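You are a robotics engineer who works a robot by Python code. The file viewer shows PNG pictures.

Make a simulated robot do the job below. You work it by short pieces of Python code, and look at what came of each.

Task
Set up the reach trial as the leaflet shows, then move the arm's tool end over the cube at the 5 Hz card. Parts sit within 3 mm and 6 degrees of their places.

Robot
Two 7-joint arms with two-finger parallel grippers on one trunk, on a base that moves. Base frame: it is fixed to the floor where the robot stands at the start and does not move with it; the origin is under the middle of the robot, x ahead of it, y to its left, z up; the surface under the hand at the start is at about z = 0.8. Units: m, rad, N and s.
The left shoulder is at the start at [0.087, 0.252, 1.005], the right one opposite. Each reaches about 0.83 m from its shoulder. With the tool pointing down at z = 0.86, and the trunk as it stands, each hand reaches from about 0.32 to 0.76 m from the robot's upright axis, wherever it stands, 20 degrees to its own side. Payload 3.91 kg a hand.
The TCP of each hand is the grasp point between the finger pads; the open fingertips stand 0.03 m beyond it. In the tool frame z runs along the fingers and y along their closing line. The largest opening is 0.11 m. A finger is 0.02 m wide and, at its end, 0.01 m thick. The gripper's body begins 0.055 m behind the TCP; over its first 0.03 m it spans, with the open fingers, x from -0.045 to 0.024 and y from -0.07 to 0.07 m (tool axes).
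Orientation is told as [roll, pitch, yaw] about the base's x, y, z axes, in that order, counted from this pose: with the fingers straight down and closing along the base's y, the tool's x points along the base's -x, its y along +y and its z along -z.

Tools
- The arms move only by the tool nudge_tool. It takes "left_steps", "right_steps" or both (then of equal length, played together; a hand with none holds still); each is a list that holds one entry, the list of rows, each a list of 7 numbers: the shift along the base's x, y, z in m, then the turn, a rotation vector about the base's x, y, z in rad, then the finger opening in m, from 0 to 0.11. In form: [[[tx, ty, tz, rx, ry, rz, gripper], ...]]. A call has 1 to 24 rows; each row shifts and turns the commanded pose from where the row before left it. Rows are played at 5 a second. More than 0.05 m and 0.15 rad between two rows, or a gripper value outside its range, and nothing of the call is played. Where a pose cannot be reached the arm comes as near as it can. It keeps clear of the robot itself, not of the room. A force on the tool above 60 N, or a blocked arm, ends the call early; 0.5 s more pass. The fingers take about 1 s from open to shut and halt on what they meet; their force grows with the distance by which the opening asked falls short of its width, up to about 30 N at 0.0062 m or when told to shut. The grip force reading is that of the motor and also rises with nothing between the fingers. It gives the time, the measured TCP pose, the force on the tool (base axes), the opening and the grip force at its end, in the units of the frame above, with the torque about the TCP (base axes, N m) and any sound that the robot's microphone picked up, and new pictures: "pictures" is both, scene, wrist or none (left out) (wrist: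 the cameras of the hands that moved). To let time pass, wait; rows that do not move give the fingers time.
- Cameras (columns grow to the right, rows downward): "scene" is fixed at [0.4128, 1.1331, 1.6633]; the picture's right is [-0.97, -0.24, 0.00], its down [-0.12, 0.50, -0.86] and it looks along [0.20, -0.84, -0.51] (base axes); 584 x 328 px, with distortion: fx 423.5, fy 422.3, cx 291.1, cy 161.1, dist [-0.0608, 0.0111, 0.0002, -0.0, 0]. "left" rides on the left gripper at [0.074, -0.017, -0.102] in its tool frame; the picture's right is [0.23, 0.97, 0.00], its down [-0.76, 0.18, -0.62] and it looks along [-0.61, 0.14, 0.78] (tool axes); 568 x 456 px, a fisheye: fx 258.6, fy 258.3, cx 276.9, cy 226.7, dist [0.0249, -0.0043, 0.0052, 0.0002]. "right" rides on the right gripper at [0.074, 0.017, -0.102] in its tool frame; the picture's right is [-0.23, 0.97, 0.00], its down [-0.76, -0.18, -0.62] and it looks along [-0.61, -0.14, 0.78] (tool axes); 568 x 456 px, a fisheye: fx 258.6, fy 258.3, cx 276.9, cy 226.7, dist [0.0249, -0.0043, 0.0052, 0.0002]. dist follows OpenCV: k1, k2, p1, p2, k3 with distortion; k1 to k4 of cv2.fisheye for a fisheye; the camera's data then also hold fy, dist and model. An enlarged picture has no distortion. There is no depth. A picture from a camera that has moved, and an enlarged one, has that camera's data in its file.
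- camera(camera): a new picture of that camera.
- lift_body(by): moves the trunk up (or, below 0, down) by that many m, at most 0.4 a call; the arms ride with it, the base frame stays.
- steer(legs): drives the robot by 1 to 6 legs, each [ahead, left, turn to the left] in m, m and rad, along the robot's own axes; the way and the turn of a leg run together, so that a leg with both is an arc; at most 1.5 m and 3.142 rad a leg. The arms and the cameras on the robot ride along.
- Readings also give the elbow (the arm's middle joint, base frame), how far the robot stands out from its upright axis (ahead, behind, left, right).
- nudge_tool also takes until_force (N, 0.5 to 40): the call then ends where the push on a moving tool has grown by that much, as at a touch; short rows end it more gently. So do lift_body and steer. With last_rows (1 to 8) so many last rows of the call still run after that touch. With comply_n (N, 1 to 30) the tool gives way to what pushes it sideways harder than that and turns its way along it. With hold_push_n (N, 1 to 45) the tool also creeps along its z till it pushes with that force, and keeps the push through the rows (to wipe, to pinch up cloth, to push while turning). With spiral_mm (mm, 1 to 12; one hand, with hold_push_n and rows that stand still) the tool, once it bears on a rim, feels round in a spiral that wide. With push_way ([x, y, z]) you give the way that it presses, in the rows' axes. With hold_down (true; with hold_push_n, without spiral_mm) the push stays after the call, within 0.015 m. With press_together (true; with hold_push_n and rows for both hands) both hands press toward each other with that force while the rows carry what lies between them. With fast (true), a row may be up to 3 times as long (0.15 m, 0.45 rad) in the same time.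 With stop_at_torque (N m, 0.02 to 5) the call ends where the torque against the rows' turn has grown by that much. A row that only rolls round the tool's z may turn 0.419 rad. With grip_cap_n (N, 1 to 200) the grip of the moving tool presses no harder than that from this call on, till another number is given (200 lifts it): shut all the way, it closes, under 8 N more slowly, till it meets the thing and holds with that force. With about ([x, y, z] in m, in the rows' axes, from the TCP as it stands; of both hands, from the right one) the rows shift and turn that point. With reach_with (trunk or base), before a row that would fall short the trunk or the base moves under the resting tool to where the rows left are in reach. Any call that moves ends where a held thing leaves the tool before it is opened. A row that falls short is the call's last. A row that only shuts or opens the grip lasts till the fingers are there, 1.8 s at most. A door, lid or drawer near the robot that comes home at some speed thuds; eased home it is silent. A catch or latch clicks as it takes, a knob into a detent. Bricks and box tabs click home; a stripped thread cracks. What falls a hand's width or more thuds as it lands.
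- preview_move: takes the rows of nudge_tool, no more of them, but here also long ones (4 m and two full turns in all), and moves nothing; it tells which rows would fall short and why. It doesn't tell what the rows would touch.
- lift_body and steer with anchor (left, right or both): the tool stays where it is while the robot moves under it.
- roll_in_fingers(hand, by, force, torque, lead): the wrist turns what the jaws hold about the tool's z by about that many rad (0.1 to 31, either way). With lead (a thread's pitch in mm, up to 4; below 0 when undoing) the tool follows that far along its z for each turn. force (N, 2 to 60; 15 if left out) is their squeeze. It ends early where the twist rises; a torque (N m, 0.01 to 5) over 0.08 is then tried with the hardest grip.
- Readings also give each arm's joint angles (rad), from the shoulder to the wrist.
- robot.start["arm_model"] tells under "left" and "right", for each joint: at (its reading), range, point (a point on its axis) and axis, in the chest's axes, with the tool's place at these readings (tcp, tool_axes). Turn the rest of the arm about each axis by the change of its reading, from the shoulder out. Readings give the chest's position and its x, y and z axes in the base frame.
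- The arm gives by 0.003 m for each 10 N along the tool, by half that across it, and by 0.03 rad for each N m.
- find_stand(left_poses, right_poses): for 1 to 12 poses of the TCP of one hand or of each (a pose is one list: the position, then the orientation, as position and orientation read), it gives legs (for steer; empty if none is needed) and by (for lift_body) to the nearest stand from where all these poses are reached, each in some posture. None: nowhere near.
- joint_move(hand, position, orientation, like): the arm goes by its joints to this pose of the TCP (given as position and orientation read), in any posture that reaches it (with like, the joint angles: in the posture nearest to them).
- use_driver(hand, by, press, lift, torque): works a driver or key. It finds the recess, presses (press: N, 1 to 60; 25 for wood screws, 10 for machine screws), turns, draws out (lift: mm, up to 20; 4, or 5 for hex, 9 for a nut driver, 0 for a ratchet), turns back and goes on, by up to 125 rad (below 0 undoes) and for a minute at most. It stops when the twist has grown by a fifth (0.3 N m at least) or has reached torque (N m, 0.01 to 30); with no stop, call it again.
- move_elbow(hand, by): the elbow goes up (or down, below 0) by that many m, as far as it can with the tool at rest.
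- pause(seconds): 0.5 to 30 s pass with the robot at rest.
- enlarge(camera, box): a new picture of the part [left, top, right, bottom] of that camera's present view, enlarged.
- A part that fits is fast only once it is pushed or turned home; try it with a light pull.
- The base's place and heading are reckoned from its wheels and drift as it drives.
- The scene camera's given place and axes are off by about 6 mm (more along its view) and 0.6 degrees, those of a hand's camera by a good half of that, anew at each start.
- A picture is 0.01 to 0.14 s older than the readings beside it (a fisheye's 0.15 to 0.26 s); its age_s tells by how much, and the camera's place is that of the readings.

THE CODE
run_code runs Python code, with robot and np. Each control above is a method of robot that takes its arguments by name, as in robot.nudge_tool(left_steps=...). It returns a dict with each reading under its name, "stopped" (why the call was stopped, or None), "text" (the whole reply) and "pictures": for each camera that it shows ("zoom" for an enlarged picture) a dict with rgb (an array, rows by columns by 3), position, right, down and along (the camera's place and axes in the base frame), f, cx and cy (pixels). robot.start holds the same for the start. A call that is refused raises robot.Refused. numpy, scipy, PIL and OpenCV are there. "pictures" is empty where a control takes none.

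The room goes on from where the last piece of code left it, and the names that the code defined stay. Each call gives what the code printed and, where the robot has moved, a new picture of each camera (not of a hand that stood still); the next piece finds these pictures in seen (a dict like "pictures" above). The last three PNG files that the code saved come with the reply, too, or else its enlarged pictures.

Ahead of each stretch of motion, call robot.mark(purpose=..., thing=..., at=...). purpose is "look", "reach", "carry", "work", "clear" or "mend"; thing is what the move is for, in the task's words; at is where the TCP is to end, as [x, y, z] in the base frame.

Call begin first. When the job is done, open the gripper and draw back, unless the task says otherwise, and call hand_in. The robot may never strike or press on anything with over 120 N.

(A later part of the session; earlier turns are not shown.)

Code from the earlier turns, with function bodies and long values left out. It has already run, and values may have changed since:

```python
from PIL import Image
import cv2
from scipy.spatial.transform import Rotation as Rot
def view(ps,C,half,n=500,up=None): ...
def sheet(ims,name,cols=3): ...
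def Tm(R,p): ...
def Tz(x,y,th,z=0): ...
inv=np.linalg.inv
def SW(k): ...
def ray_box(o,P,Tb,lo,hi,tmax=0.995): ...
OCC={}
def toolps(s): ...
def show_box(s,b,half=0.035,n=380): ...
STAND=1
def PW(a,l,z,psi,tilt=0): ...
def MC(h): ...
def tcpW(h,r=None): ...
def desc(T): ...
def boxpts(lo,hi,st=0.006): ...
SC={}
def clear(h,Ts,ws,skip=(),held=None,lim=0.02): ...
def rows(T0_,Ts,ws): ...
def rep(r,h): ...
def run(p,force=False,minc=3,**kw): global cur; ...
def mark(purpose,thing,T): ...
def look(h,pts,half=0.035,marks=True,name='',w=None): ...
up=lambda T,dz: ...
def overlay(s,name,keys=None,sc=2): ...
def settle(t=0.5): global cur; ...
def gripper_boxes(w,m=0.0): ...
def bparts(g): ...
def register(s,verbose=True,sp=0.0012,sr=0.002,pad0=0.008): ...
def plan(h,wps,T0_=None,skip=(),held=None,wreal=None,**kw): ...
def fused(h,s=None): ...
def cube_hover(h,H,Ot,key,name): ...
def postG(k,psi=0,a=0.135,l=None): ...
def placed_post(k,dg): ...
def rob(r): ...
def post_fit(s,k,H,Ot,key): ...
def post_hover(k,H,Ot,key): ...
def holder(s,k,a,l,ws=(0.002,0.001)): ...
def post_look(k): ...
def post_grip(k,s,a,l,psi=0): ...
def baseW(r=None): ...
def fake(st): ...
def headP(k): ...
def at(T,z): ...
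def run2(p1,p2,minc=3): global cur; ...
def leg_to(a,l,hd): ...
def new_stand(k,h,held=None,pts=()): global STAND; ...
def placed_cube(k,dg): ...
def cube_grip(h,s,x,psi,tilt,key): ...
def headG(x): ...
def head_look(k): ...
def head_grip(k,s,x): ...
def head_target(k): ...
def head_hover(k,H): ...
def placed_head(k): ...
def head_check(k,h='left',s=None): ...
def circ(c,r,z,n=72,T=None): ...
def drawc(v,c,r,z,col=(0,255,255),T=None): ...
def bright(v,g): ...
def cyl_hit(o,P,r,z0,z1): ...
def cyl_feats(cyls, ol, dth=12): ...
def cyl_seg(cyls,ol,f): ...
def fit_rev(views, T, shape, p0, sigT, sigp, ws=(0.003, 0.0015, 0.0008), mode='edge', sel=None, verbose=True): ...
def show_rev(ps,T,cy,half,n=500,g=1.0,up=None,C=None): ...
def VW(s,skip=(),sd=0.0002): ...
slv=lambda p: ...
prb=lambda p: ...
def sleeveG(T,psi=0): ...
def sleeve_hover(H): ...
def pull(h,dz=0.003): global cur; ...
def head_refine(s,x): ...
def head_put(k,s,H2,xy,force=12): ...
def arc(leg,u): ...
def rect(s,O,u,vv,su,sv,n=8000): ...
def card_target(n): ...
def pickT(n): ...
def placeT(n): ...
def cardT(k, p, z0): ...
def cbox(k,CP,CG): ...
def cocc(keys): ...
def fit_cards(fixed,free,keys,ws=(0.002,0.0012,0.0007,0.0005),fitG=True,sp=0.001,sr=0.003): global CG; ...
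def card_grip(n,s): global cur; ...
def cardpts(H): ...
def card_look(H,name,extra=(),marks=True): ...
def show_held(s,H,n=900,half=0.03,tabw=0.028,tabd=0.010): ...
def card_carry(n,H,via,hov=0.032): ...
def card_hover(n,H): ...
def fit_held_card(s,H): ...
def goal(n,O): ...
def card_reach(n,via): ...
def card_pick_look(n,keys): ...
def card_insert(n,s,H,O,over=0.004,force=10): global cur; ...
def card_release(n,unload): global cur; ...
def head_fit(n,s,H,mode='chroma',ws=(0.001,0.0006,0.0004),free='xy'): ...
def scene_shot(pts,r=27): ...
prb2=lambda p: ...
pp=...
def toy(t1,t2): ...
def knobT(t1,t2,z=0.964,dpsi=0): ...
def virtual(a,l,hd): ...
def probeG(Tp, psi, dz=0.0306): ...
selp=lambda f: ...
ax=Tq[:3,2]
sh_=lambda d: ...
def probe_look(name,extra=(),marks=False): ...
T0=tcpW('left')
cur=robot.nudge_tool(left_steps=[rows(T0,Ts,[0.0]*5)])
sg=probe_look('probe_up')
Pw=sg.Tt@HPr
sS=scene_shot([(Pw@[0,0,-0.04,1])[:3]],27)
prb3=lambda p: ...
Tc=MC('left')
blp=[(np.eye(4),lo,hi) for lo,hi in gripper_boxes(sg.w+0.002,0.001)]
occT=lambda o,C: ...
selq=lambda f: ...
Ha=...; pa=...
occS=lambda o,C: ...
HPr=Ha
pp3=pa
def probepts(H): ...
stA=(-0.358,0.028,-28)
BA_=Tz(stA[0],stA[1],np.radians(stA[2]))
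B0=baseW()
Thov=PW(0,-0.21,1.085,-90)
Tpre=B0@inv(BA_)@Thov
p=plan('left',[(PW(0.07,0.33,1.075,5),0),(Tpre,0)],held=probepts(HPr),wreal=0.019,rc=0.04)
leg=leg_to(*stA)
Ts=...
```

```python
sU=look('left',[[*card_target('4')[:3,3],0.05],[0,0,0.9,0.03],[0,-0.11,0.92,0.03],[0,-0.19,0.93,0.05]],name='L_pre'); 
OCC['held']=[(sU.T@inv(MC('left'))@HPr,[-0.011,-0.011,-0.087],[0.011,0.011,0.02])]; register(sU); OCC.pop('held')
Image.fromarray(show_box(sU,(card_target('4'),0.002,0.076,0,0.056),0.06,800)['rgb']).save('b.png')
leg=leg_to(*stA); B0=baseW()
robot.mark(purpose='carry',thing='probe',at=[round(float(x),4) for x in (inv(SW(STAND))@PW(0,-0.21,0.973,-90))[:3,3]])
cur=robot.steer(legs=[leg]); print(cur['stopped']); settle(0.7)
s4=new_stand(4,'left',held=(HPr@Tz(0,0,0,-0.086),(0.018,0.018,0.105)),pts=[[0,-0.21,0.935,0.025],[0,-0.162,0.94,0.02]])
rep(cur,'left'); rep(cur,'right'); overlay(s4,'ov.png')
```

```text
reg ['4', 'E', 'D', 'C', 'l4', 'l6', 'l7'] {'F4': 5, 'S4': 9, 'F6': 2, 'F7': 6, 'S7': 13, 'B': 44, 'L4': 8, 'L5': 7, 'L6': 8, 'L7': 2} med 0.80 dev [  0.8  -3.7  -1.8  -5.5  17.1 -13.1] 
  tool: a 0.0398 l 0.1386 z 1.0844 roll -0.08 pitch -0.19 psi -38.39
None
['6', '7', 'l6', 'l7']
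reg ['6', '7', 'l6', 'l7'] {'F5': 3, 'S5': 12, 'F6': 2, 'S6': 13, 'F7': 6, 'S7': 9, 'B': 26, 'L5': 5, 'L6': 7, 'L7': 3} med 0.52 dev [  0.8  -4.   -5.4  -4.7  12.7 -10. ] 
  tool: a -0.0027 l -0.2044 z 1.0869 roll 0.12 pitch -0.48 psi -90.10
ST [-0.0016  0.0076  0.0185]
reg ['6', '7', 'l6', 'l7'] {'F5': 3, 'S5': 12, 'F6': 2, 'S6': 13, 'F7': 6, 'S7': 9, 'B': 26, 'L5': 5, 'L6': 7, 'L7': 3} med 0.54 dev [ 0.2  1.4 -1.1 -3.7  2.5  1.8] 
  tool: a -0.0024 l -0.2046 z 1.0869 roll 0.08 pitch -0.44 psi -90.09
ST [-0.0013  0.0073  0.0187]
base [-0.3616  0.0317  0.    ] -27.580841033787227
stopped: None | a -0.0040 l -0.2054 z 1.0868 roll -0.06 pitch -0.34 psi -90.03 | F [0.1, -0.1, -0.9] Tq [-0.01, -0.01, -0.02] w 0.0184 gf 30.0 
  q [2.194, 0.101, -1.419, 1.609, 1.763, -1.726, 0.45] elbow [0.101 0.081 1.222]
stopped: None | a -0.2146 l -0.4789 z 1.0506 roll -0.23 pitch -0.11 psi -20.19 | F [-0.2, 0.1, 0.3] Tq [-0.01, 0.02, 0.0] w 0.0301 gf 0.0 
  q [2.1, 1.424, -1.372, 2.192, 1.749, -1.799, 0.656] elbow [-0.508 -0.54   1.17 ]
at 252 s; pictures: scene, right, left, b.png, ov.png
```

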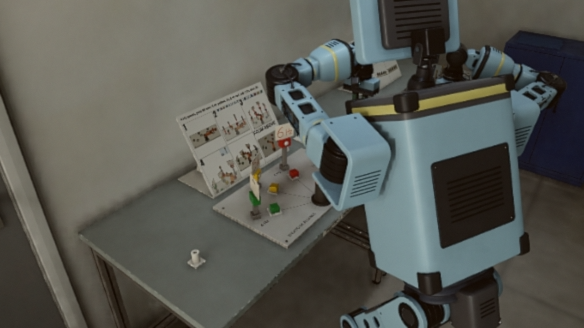

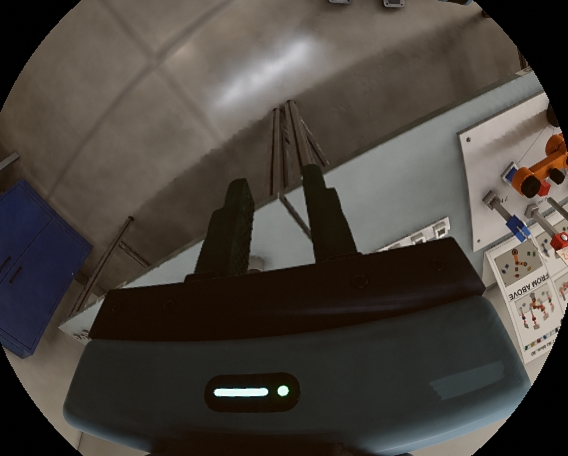

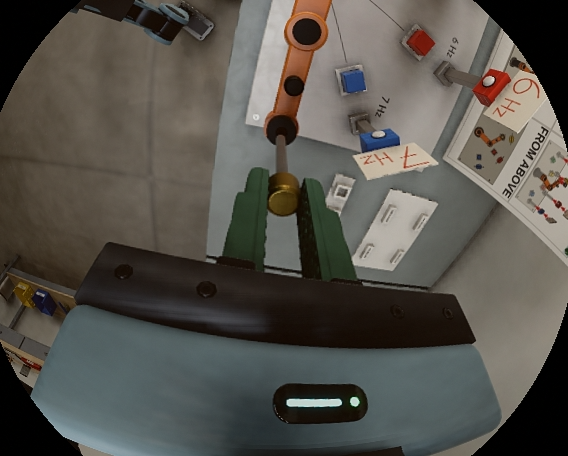

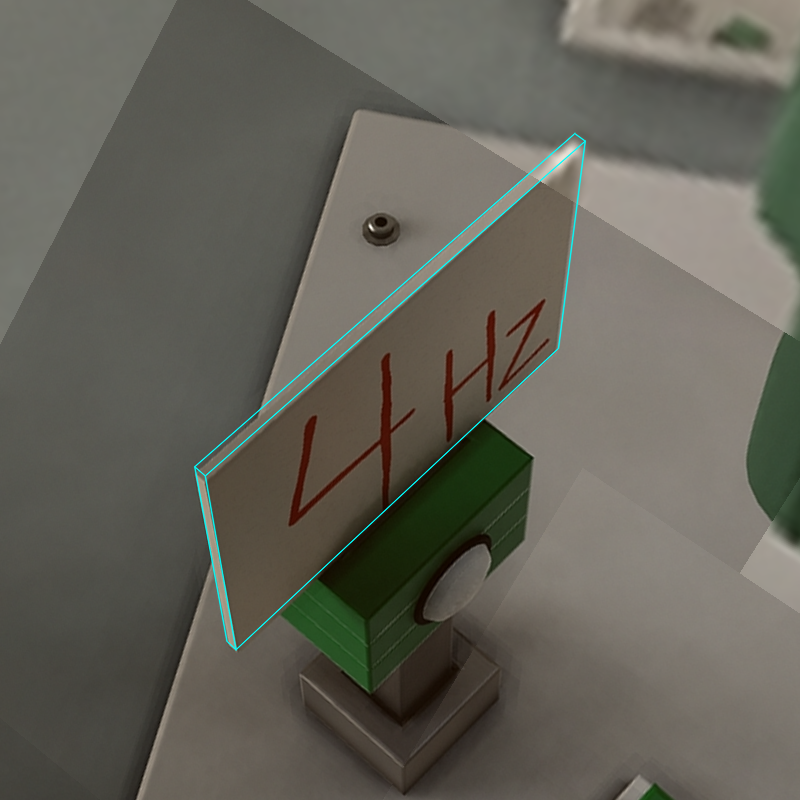

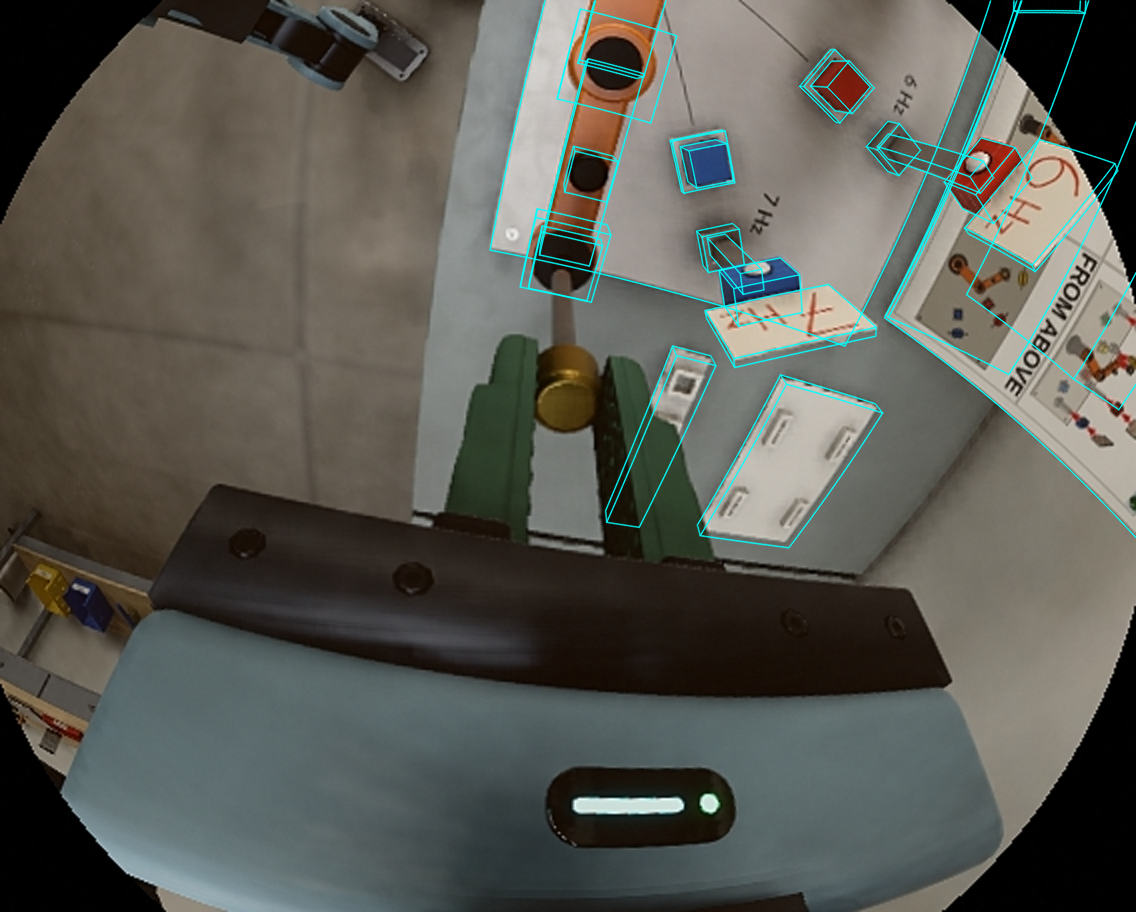

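```python
ZS=0.9405
def probe_hover(name,H,hold=True):
    s=probe_look(name,extra=[[0,-0.21,ZS,0.018],[0,-0.162,0.945,0.016],[0,-0.11,0.93,0.025]],marks=True)
    OCC['held']=[(s.T@inv(MC('left'))@H,[-0.011,-0.011,-0.003],[0.011,0.011,0.02]),(s.T@inv(MC('left'))@H,[-0.005,-0.005,-0.087],[0.005,0.005,0.0])]
    register(s); OCC.pop('held')
    H2,_=fit_rev([(toolps(s),MC('left'),occT,0.0002)],H,prb3,pp3,[0.0005,0.0005,0.0003,0.004,0.004,0],[0,0,0,0],ws=(0.001,0.0006),sel=selq if hold else (lambda f:f[0]==1))
    OCC['held']=[(s.Tt@H2,[-0.011,-0.011,-0.003],[0.011,0.011,0.02]),(s.Tt@H2,[-0.0045,-0.0045,-0.086],[0.0045,0.0045,0.0])]
    Tr,_=fit_rev([VW(s,['toy'])],Tz(0,-0.2102,0,ZS),lambda p:[(p[0],-p[1],0)],[0.0149,0.0115],[0.002,0.002,0.0003,0,0,0],[0,0],ws=(0.0015,0.0008,0.0005)); OCC.pop('held')
    tip=(s.Tt@H2@[0,0,-pp3[3],1])[:3]; print('tip',tip,'rel',np.round((tip-Tr[:3,3])*1000,2),'axis',(s.Tt@H2)[:3,2])
    v=show_rev(s.ps(),Tr,[(0.0149,-0.0115,0)],0.022,750,g=2.2,up=[0,0,1.]); drawc(v,(0,0),0.0058,0,(255,0,255),Tr)
    sheet([show_rev(toolps(s),H2,prb3(pp3),0.04,750,g=1.6,up=[0,0,-1.]),v],'a.png',2)
    return s,H2,Tr
s,H2,Tr=probe_hover('probe_h1',HPr)
sr=look('right',[[0,-0.21,0.95,0.04],[0,-0.162,0.94,0.02]],name='R_side'); register(sr,sp=0.005,sr=0.01,pad0=0.012)
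Image.fromarray(bright(view(sr.ps(),[0,-0.2,0.955],0.05,800,up=[0,0,1.]),1.6)['rgb']).save('b.png')
```

```text
reg ['6', '7', 'l6', 'l7'] {'F5': 3, 'S5': 12, 'F6': 2, 'S6': 13, 'F7': 6, 'S7': 10, 'B': 27, 'L5': 5, 'L6': 7, 'L7': 3} med 0.59 dev [ 0.2  1.6 -1.  -2.1  1.9  1.4] 
  tool: a -0.0021 l -0.2051 z 1.0868 roll 0.02 pitch -0.35 psi -90.08
rev [ 0.0002 -0.0001  0.0302] axis [ 0.0005  0.0034 -1.    ] shape [0.0039 0.0099 0.0149 0.0843] n 57 med 0.14
rev [-0.0004 -0.2096  0.9407] axis [-0.  0.  1.] shape [0.0149 0.0115] n 28 med 0.37
tip [-0.0025 -0.2056  0.9723] rel [-2.06  4.04 31.67] axis [0.003  0.0066 1.    ]
reg [] {'S5': 6, 'S6': 13, 'S7': 13, 'B': 13, 'L7': 3} med 0.56 dev [-2.1  3.  -2.7 -2.9 -4.6 -2.3] 
  tool: a -0.2166 l -0.4812 z 1.0583 roll -0.47 pitch -0.12 psi -20.23
at 252 s; pictures: a.png, b.png
```

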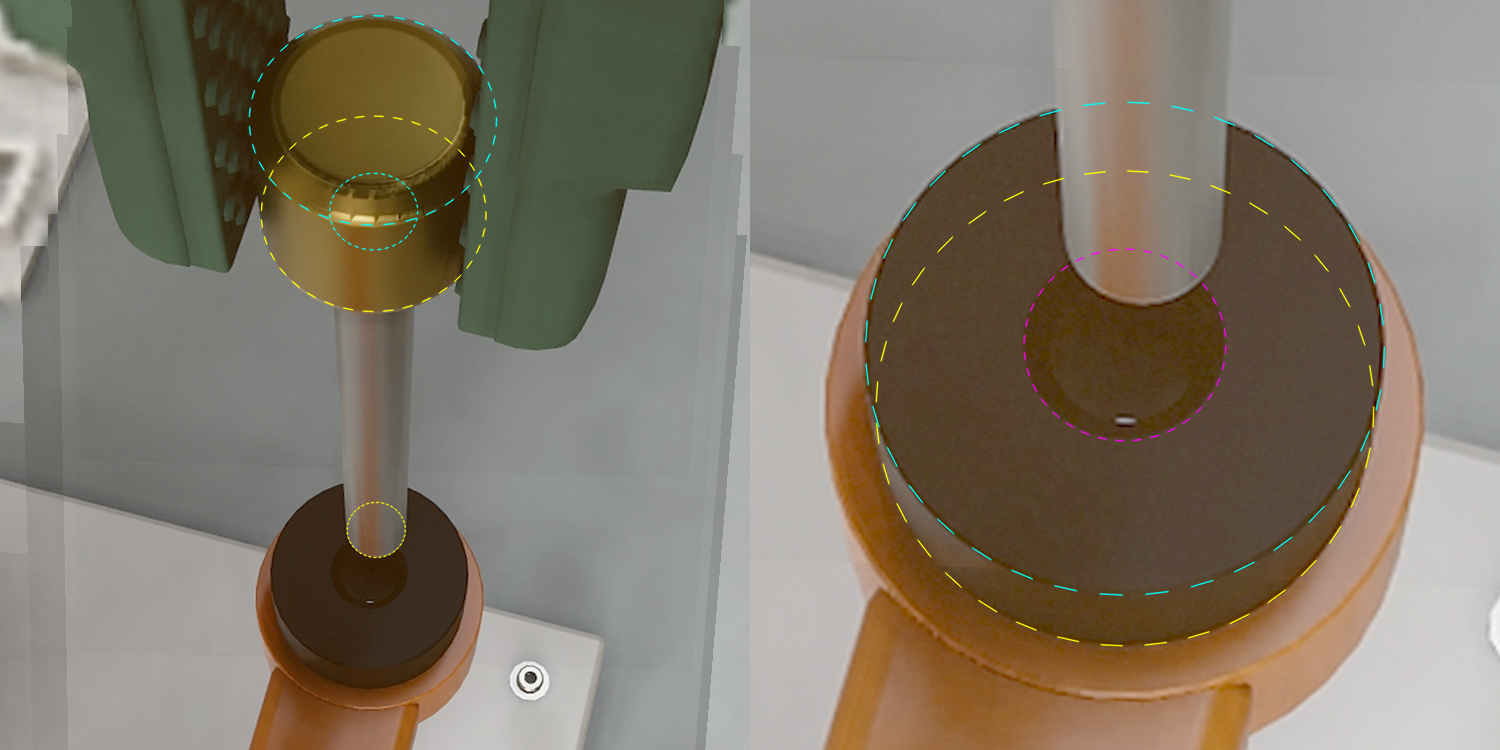

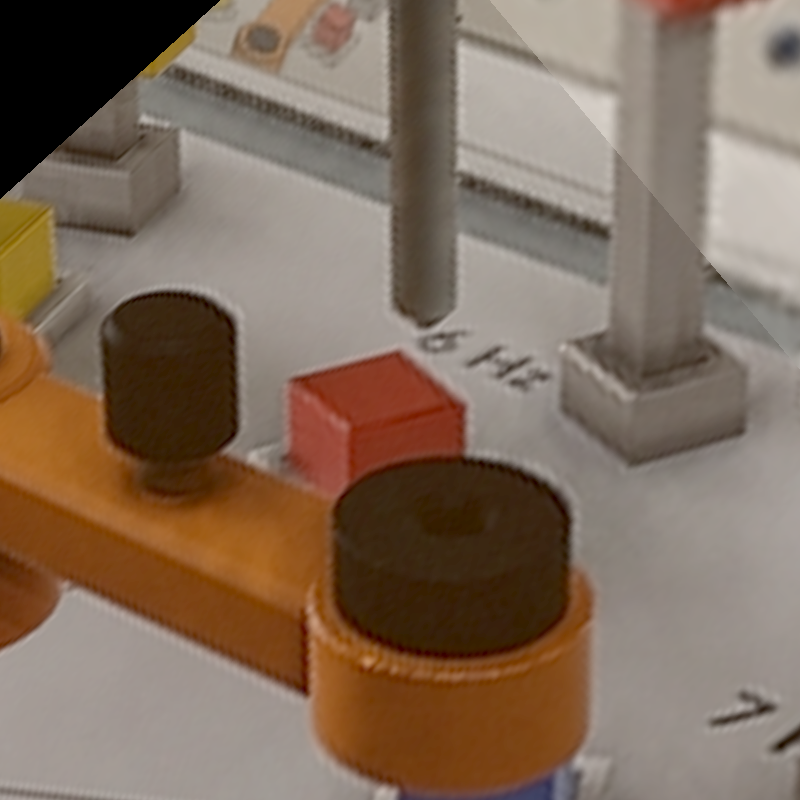

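```python
def coax(Tt,H,O):
    # tool pose that makes the held part's axis vertical through O's origin, keeping the tool's heading
    P=Tt@H; z=P[:3,2]; Rl=Rot.from_rotvec(np.cross(z,[0,0,1.])).as_matrix()
    return Tm(Rl@P[:3,:3],O[:3,3])@inv(H)
Op=Tz(Tr[0,3],Tr[1,3],0,0.9425); G=coax(s.Tt,H2,Op); h0=s.Tt[2,3]-G[2,3]; print(desc(G),h0)
hs=[h0-0.006]+list(np.linspace(h0-0.006,0.055,12)[1:])
cur=robot.nudge_tool(left_steps=[rows(s.Tt,[up(G,x) for x in hs],[0.0]*len(hs))],until_force=6); rep(cur,'left')
s,H3,Tr2=probe_hover('probe_h2',H2,hold=False)
sr=look('right',[[0,-0.21,0.95,0.04],[0,-0.21,0.9,0.03]],name='R_side',marks=False) ; sr.T=sr.T
Image.fromarray(bright(view(sr.ps(),[0,-0.205,0.94],0.06,800,up=[0,0,1.]),1.6)['rgb']).save('b.png')
```

```text
a -0.0004 l -0.2099 z 0.9727 roll 0.19 pitch 0.03 psi -90.08 0.1141647761219362
stopped: None | a -0.0006 l -0.2097 z 1.0269 roll 0.29 pitch 0.06 psi -89.98 | F [-0.4, 1.3, -1.2] Tq [0.1, 0.0, 0.0] w 0.0184 gf 29.9 
  q [2.1, 0.099, -1.489, 1.635, 1.665, -1.66, 0.457] elbow [0.105 0.078 1.191]
  >> left joints allow a turn about the tool's z of: [3.316, -2.618]
reg ['6', '7', 'l6', 'l7'] {'F5': 1, 'S5': 6, 'F6': 2, 'S6': 13, 'F7': 2, 'S7': 11, 'B': 24, 'L5': 7, 'L6': 7, 'L7': 2} med 0.39 dev [ 1.1  3.1 -4.8 -0.9  1.9  2.5] 
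  tool: a -0.0004 l -0.2098 z 1.0323 roll 0.40 pitch 0.16 psi -90.09
rev [ 0.0003 -0.0001  0.0302] axis [ 0.0007  0.004  -1.    ] shape [0.0039 0.0099 0.0149 0.0843] n 19 med 0.24
rev [-0.0001 -0.2094  0.9407] axis [-0. -0.  1.] shape [0.0149 0.0115] n 28 med 0.44
tip [-0.     -0.2093  0.9178] rel [  0.09   0.15 -22.95] axis [-0.0031 -0.0021  1.    ]
at 255 s; pictures: scene, left, a.png, b.png
```

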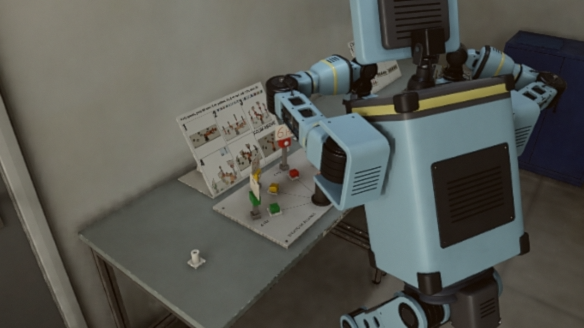

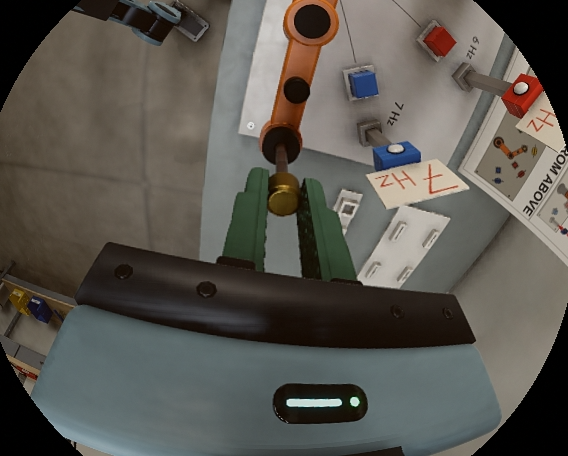

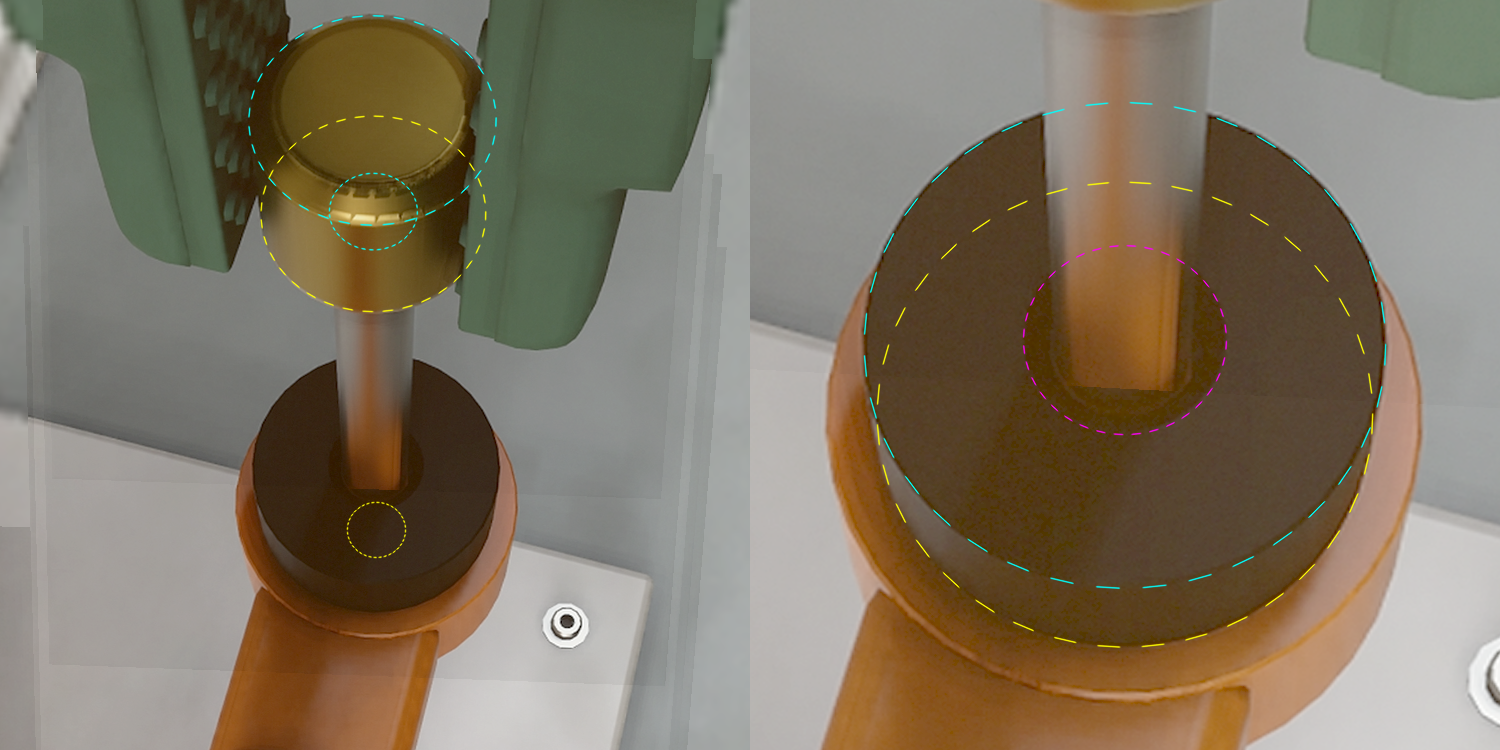

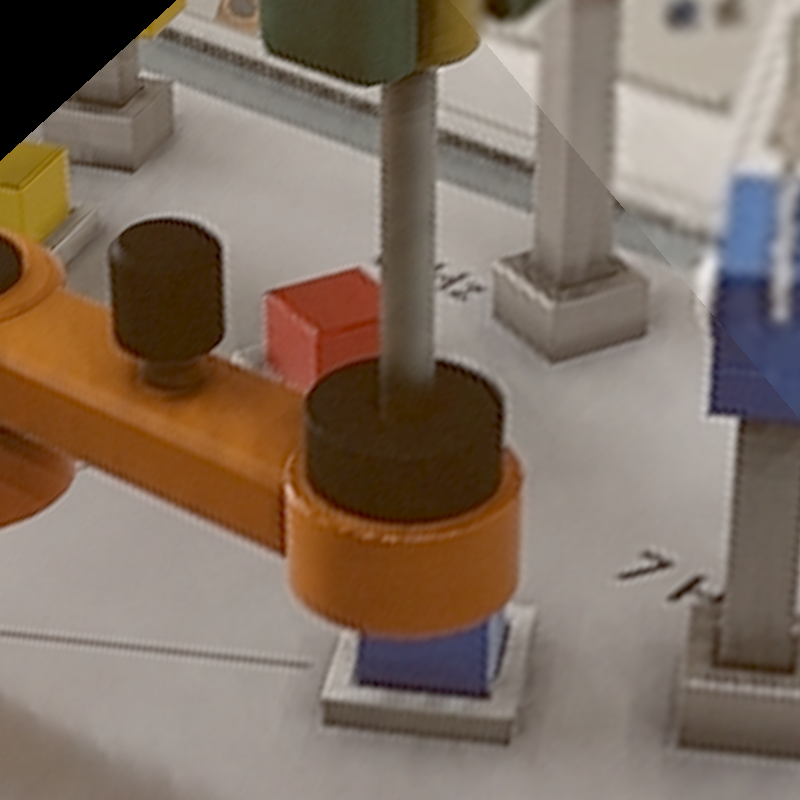

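```python
z0=tcpW('left')[2,3]
R_=[[0,0,-0.005,0,0,0,0.0]]*9+[[0,0,-0.0028,0,0,0,0.0]]*5
cur=robot.nudge_tool(left_steps=[R_],until_force=10); rep(cur,'left'); print('down',z0-tcpW('left')[2,3]); settle(); rep(cur,'left')
s,H3,Tr2=probe_hover('probe_in',H2,hold=False); print('rim z',(s.Tt@H3)[2,3])
sr=look('right',[[0,-0.21,0.95,0.03],[0,-0.21,0.89,0.04]],name='R_side',marks=False)
Image.fromarray(bright(view(sr.ps(),[0,-0.205,0.91],0.07,900,up=[0,0,1.]),1.6)['rgb']).save('b.png')
```

```text
stopped: stopped in row 14 (left hand): the force on the tool changed by as much as was asked; the commanded pose now lies on the row's line, as far along as the tool got | a -0.0037 l -0.2099 z 0.9720 roll 0.29 pitch -0.06 psi -89.98 | F [-0.6, 0.3, 0.0] Tq [0.01, -0.01, 0.04] w 0.0184 gf 29.9 
  q [2.019, 0.105, -1.564, 1.656, 1.578, -1.581, 0.464] elbow [0.108 0.08  1.159]
  >> left joints allow a turn about the tool's z of: [3.316, -2.443]
  >> heard: snap, pop
  >> stopped in row 14 (left hand): the force on the tool changed by as much as was asked; the commanded pose now lies on the row's line, as far along as the tool got
down 0.05489999999999995
stopped: None | a -0.0037 l -0.2099 z 0.9720 roll 0.29 pitch -0.06 psi -89.98 | F [-0.1, 0.4, 0.9] Tq [0.02, -0.01, 0.03] w 0.0184 gf 30.1 
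  q [2.019, 0.105, -1.564, 1.656, 1.578, -1.581, 0.464] elbow [0.108 0.08  1.159]
reg ['6', '7', 'l6'] {'F6': 2, 'S6': 13, 'F7': 1, 'S7': 12, 'B': 22, 'L6': 6} med 0.50 dev [ 1.7  2.7 -1.3 -3.3  1.3  2.7] 
  tool: a -0.0005 l -0.2099 z 0.9727 roll 0.42 pitch -0.04 psi -90.09
rev [ 0.0004 -0.0001  0.0301] axis [ 0.0005  0.004  -1.    ] shape [0.0039 0.0099 0.0149 0.0843] n 15 med 0.38
rev [ 0.0007 -0.2091  0.9405] axis [-0. -0.  1.] shape [0.0149 0.0115] n 10 med 0.84
tip [-0.0001 -0.2096  0.8582] rel [ -0.72  -0.48 -82.26] axis [-0.0032  0.0012  1.    ]
rim z 0.9425642958712731
at 259 s; pictures: scene, left, a.png, b.png
```

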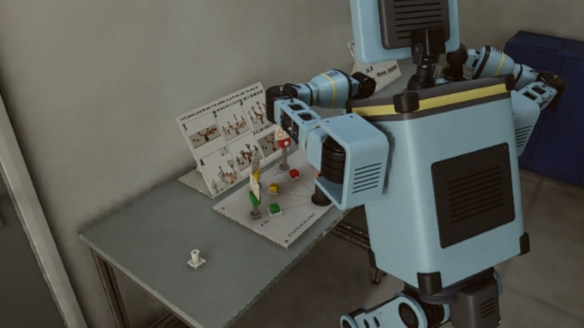

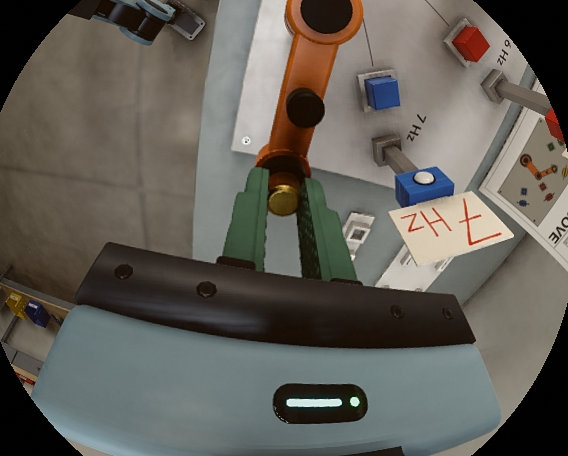

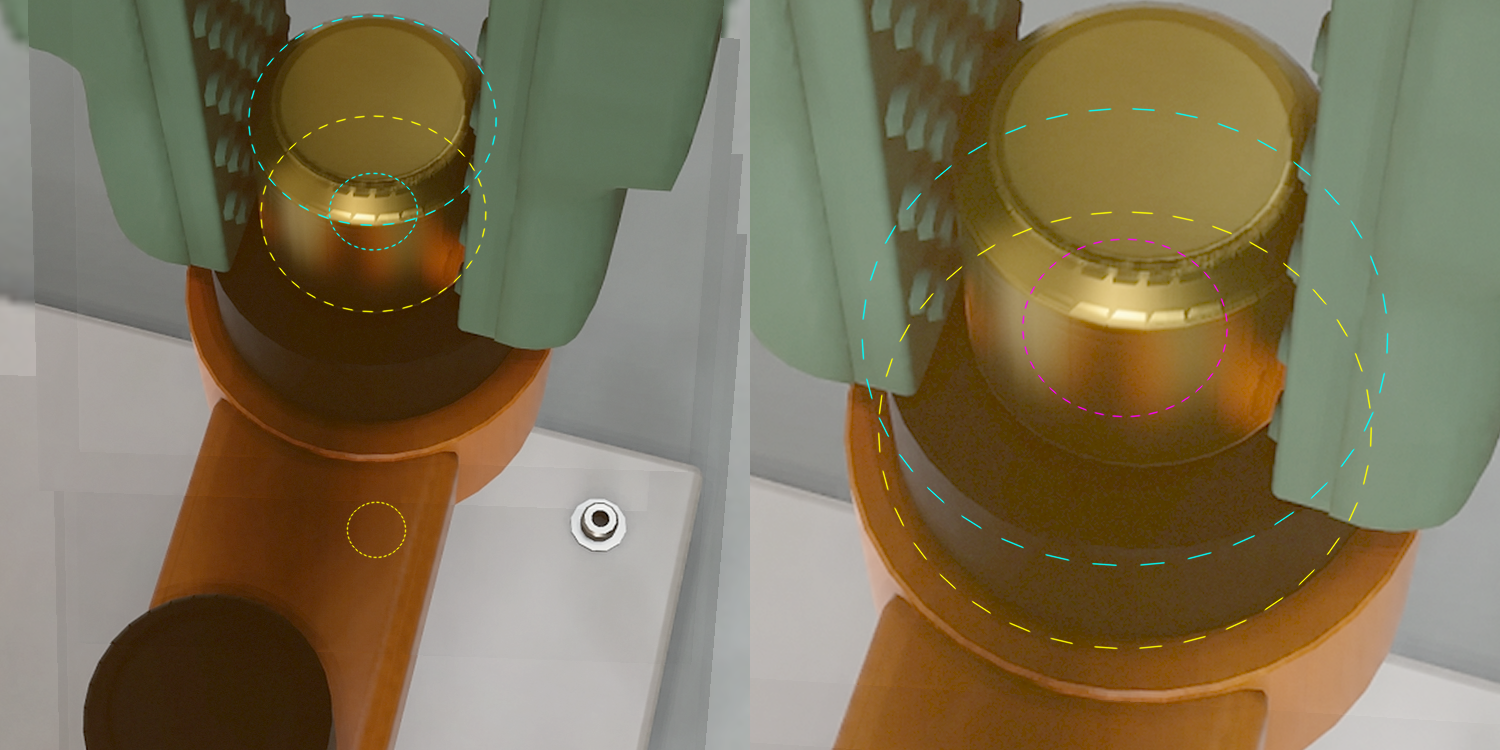

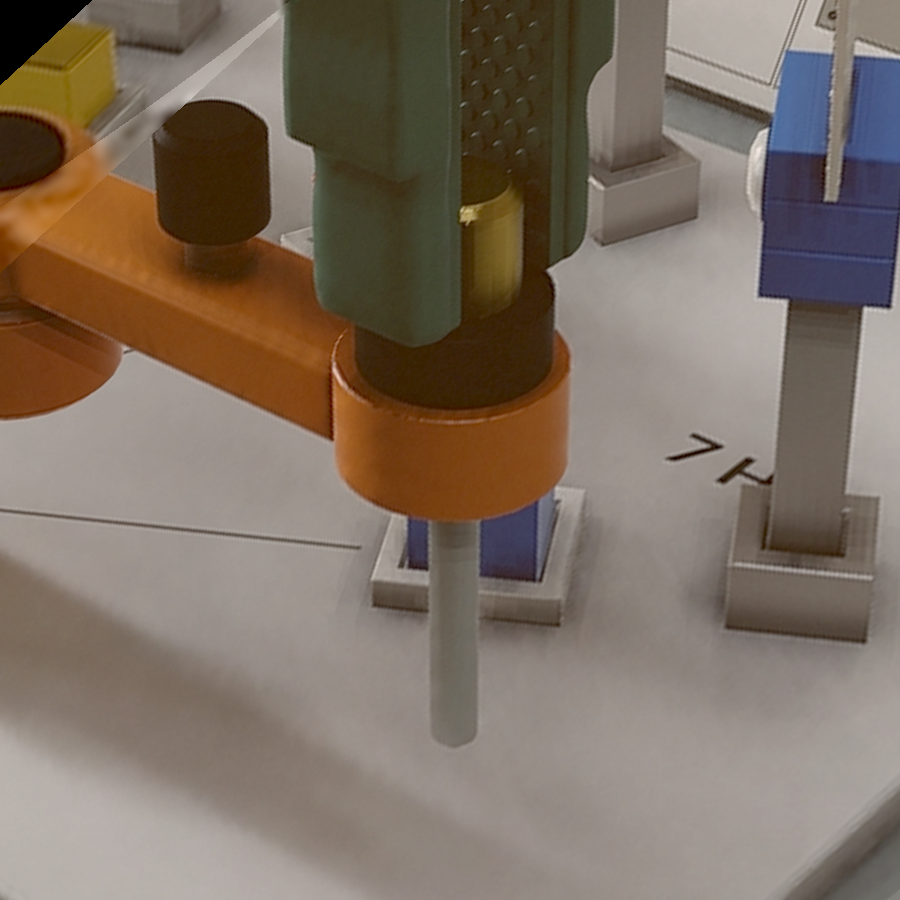

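```python
print(cur['text'])
mark('work','probe',tcpW('left'))
f=pull('left',0.0014); print(cur['text'])
```

```text
time: 259.0
left_position: [0.4896, -0.2071, 0.972]
left_orientation: [0.005, -0.001, -1.99]
left_wrist_force: [-0.1, 0.4, 0.9]
left_mean force: [0.06, 0.35, 0.03]
left_wrist_torque: [0.02, -0.01, 0.03]
left_grip_width: 0.0184
left_grip_force: 30.1
left_joint angles: [2.019, 0.105, -1.564, 1.656, 1.578, -1.581, 0.464]
left_elbow: [0.7095, 0.0127, 1.1593]
right_position: [0.1873, -0.3668, 1.0507]
right_orientation: [-0.004, -0.002, -0.772]
right_wrist_force: [0.3, -0.2, -0.8]
right_mean force: [-0.45, 0.01, 0.51]
right_wrist_torque: [-0.03, 0.01, 0.01]
right_grip_width: 0.0301
right_grip_force: 0.2
right_joint angles: [2.1, 1.424, -1.374, 2.192, 1.747, -1.799, 0.656]
right_elbow: [-0.1054, -0.3032, 1.1697]
trunk travel left (down, up): [-0.417, 0.097]
robot x, y, heading: [0.2612, 0.1593, -0.901]
stands out: [0.49, 0.284, 0.321, 0.646]
chest position: [0.2884, 0.1282, 1.1638]
chest axes: [[0.561, -0.7115, -0.4231], [0.7853, 0.6192, 0.0], [0.262, -0.3322, 0.9061]]
stopped: None | a -0.0032 l -0.2102 z 0.9724 roll 0.29 pitch 0.17 psi -89.98 | F [1.1, 2.4, -1.7] Tq [0.1, -0.02, -0.02] w 0.0184 gf 29.9 
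  q [2.019, 0.103, -1.562, 1.651, 1.581, -1.585, 0.463] elbow [0.11  0.079 1.159]
  >> left joints allow a turn about the tool's z of: [3.316, -2.443]
  rose 0.0004
time: 259.9
left_position: [0.49, -0.2076, 0.9724]
left_orientation: [0.005, 0.003, -1.99]
left_wrist_force: [1.1, 2.4, -1.7]
left_mean force: [0.35, 1.59, -2.06]
left_wrist_torque: [0.1, -0.02, -0.02]
left_grip_width: 0.0184
left_grip_force: 29.9
left_joint angles: [2.019, 0.103, -1.562, 1.651, 1.581, -1.585, 0.463]
left_elbow: [0.7111, 0.0105, 1.1594]
right_position: [0.1874, -0.3667, 1.0507]
right_orientation: [-0.004, -0.002, -0.772]
right_wrist_force: [-0.2, 0.0, -0.3]
right_mean force: [0.1, 0.05, 0.02]
right_wrist_torque: [-0.02, -0.01, 0.0]
right_grip_width: 0.0301
right_grip_force: 0.1
right_joint angles: [2.1, 1.424, -1.374, 2.192, 1.749, -1.799, 0.656]
right_elbow: [-0.1054, -0.3032, 1.1697]
left joints allow a turn about the tool's z of: [3.316, -2.443]
trunk travel left (down, up): [-0.417, 0.097]
robot x, y, heading: [0.2613, 0.1594, -0.901]
stands out: [0.491, 0.284, 0.321, 0.646]
chest position: [0.2885, 0.1283, 1.1638]
chest axes: [[0.561, -0.7115, -0.4231], [0.7852, 0.6192, -0.0002], [0.2621, -0.3321, 0.9061]]
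at 260 s; pictures: scene
```

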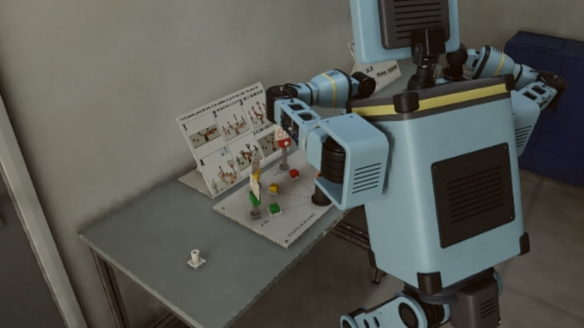

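```python
sr0=sr
def side():
    x=look('right',[[0,-0.21,0.95,0.03],[0,-0.21,0.89,0.04],[0,-0.21,0.86,0.015],[0,-0.21,0.935,0.015]],name='R_side',marks=False); x.T=sr0.T; return x
def vimg(x): return view(x.ps(),[0,-0.205,0.91],0.07,1400,up=[0,0,1.])['rgb']
def shift(A,B,box):
    x0,y0,x1,y1=box; a=cv2.GaussianBlur(A.astype(np.float32).mean(2),(0,0),2); b=cv2.GaussianBlur(B.astype(np.float32).mean(2),(0,0),2)
    r=cv2.matchTemplate(b[y0-25:y1+25,x0-25:x1+25],a[y0:y1,x0:x1],cv2.TM_CCOEFF_NORMED); j,i=np.unravel_index(r.argmax(),r.shape)
    sub=lambda m,c,p:0.5*(m-p)/(m-2*c+p)
    try: return np.round([(i-25+sub(r[j,i-1],r[j,i],r[j,i+1]))*0.1,-(j-25+sub(r[j-1,i],r[j,i],r[j+1,i]))*0.1,r.max()],2)
    except IndexError: return (i-25)*0.1,-(j-25)*0.1,r.max()
BOX={'tip':(650,1100,770,1190),'head':(725,290,820,380),'finger':(560,470,730,550),'ring':(520,700,890,830),'sleeve':(800,425,875,520),'knob':(230,145,430,390),'socket':(1120,860,1370,1000)}
A0=vimg(sr0); sr1=side(); A1=vimg(sr1)
for k,b in BOX.items(): print(k,shift(A0,A1,b))
im=bright(dict(rgb=A1.copy()),1.6)['rgb']
for k,b in BOX.items(): cv2.rectangle(im,b[:2],b[2:],(0,255,255),1)
Image.fromarray(im).save('a.png')
```

```text
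tip [0.33 0.55 0.99]
head [0.63 0.5  1.  ]
finger [0.61 0.51 0.99]
ring [0.28 0.23 0.99]
sleeve [0.6  0.33 1.  ]
knob [0.28 0.05 1.  ]
socket [ 0.13 -0.02  0.99]
at 260 s; pictures: a.png
```

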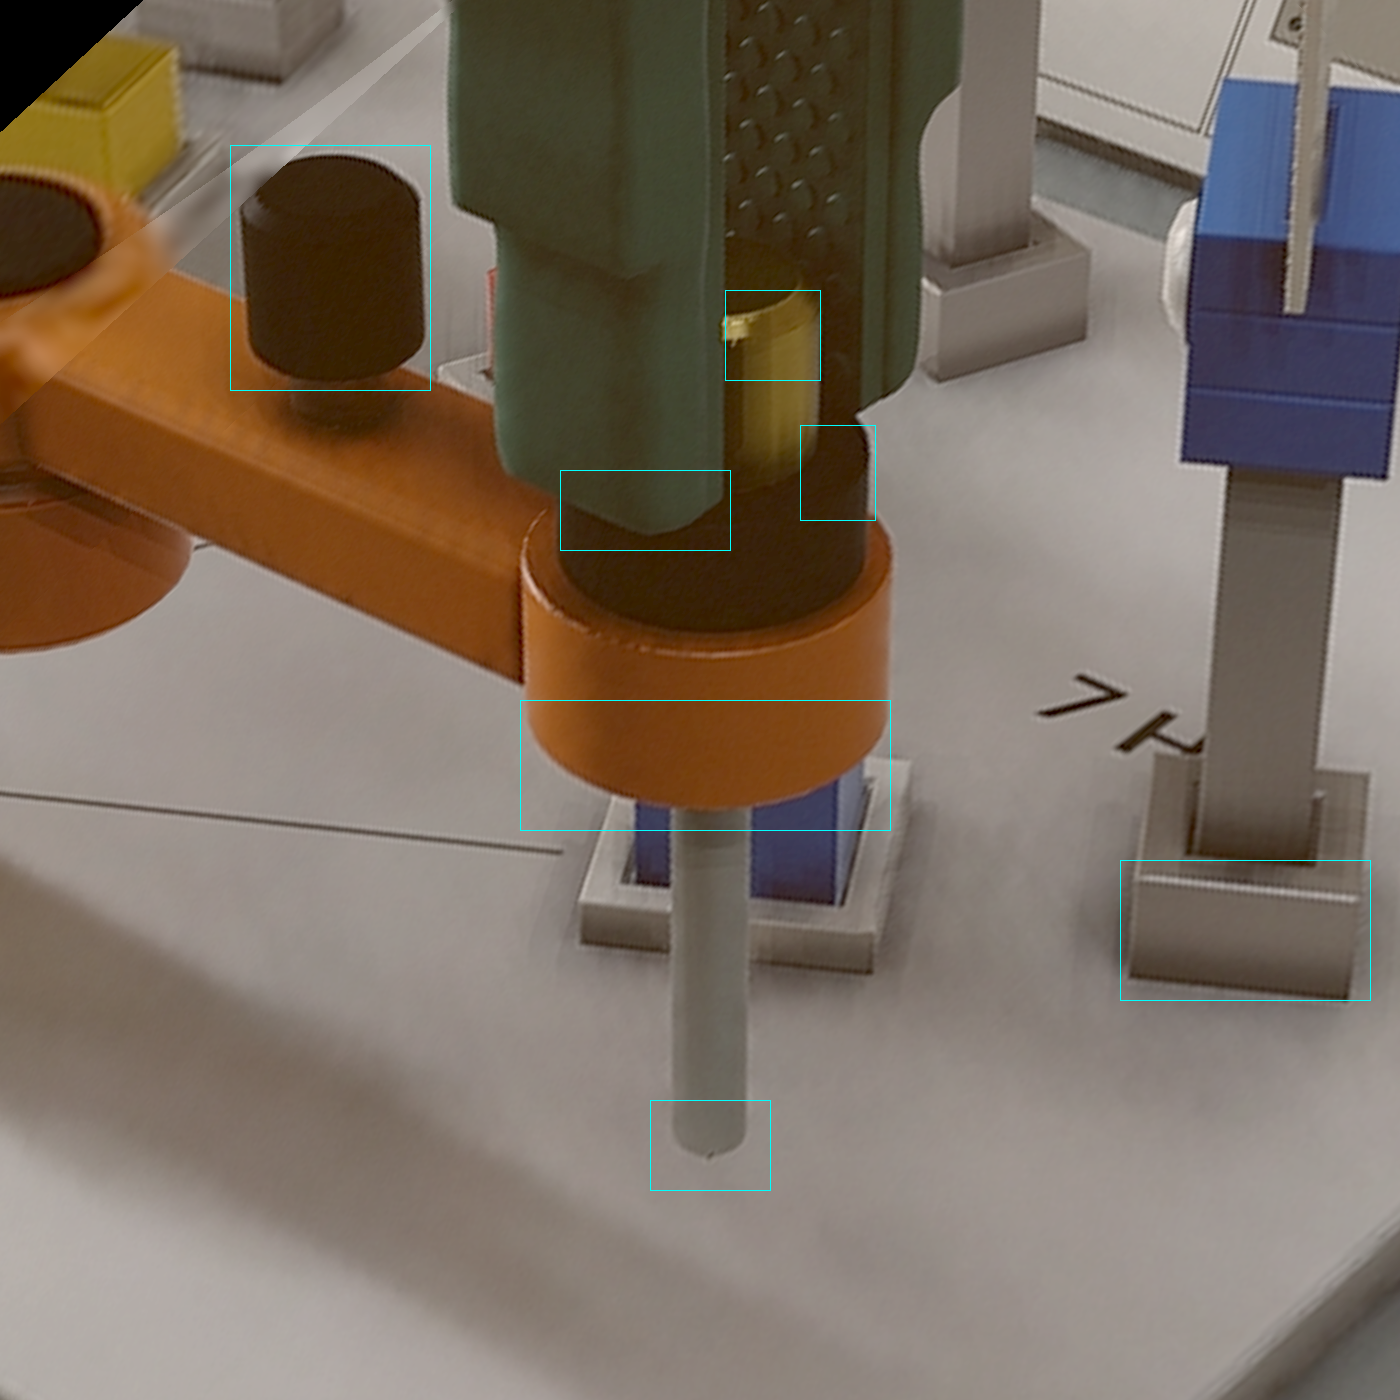

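```python
f=pull('left',0.0008); print('mean',cur['left_mean force'])
sr2=side(); A2=vimg(sr2)
BOX['sleevefoot']=(620,590,800,665)
for k,b in BOX.items(): print(k,shift(A0,A2,b))
sheet([bright(dict(rgb=A[250:850,480:980].copy()),2.2)['rgb'] for A in (A0,A1,A2)],'a.png',3)
```

```text
stopped: None | a -0.0022 l -0.2109 z 0.9736 roll 0.29 pitch -0.06 psi -89.98 | F [0.2, 0.8, -0.6] Tq [0.02, 0.02, 0.04] w 0.0184 gf 29.5 
  q [2.023, 0.105, -1.56, 1.656, 1.581, -1.585, 0.464] elbow [0.105 0.076 1.161]
  >> left joints allow a turn about the tool's z of: [3.316, -2.618]
  rose 0.0012
mean [0.3, 0.98, -1.1]
tip [0.28 1.9  0.99]
head [0.28 2.29 0.99]
finger [0.3  2.26 0.99]
ring [0.15 0.33 0.99]
sleeve [0.3  2.27 0.99]
knob [0.12 0.15 1.  ]
socket [0.02 0.08 0.99]
sleevefoot [0.11 0.41 0.95]
at 261 s; pictures: scene, a.png
```

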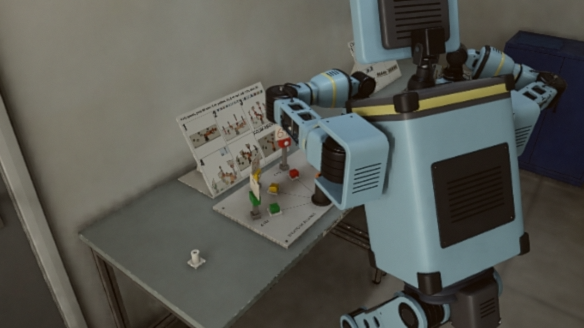

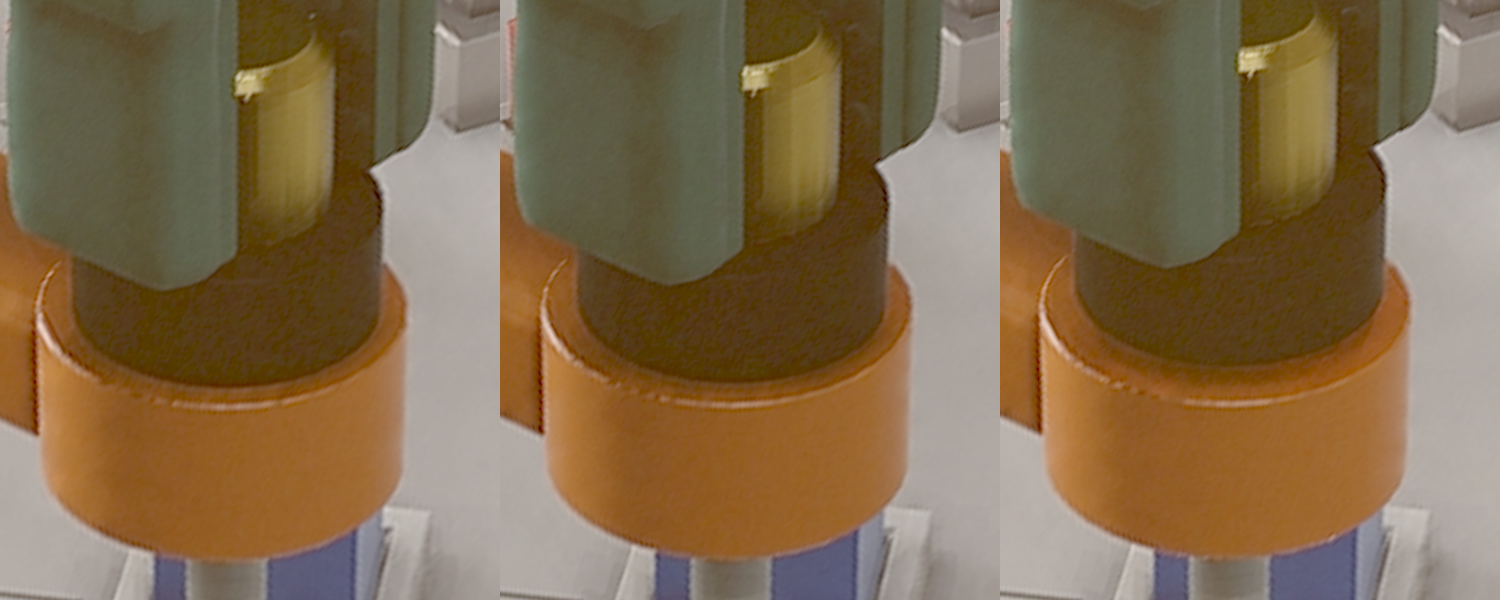

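```python
mark('mend','sleeve',G)
dz=[0.009,0.009,0.0]+[-0.005]*3+[-0.003]*2+[-0.002]*2+[0,0]
cur=robot.nudge_tool(left_steps=[[[0,0,d,0,0,0,0.0] for d in dz]],until_force=20); rep(cur,'left'); print('mean',cur.get('left_mean force'))
sr3=side(); A3=vimg(sr3)
for k,b in BOX.items(): print(k,shift(A0,A3,b))
sheet([bright(dict(rgb=A[250:850,480:980].copy()),2.2)['rgb'] for A in (A0,A2,A3)],'a.png',3)
```

```text
stopped: None | a -0.0025 l -0.2103 z 0.9718 roll 0.29 pitch -0.11 psi -90.03 | F [0.9, -0.2, 10.8] Tq [0.03, 0.04, -0.04] w 0.0184 gf 29.8 
  q [2.011, 0.105, -1.555, 1.656, 1.571, -1.587, 0.463] elbow [0.107 0.081 1.157]
  >> left joints allow a turn about the tool's z of: [3.316, -2.443]
mean [0.44, 1.05, 9.45]
tip [0.66 0.24 0.99]
head [0.63 0.26 0.99]
finger [0.64 0.26 0.99]
ring [0.54 0.34 0.99]
sleeve [0.62 0.34 1.  ]
knob [0.49 0.16 1.  ]
socket [0.49 0.14 0.99]
sleevefoot [0.52 0.28 0.99]
at 264 s; pictures: scene, a.png
```

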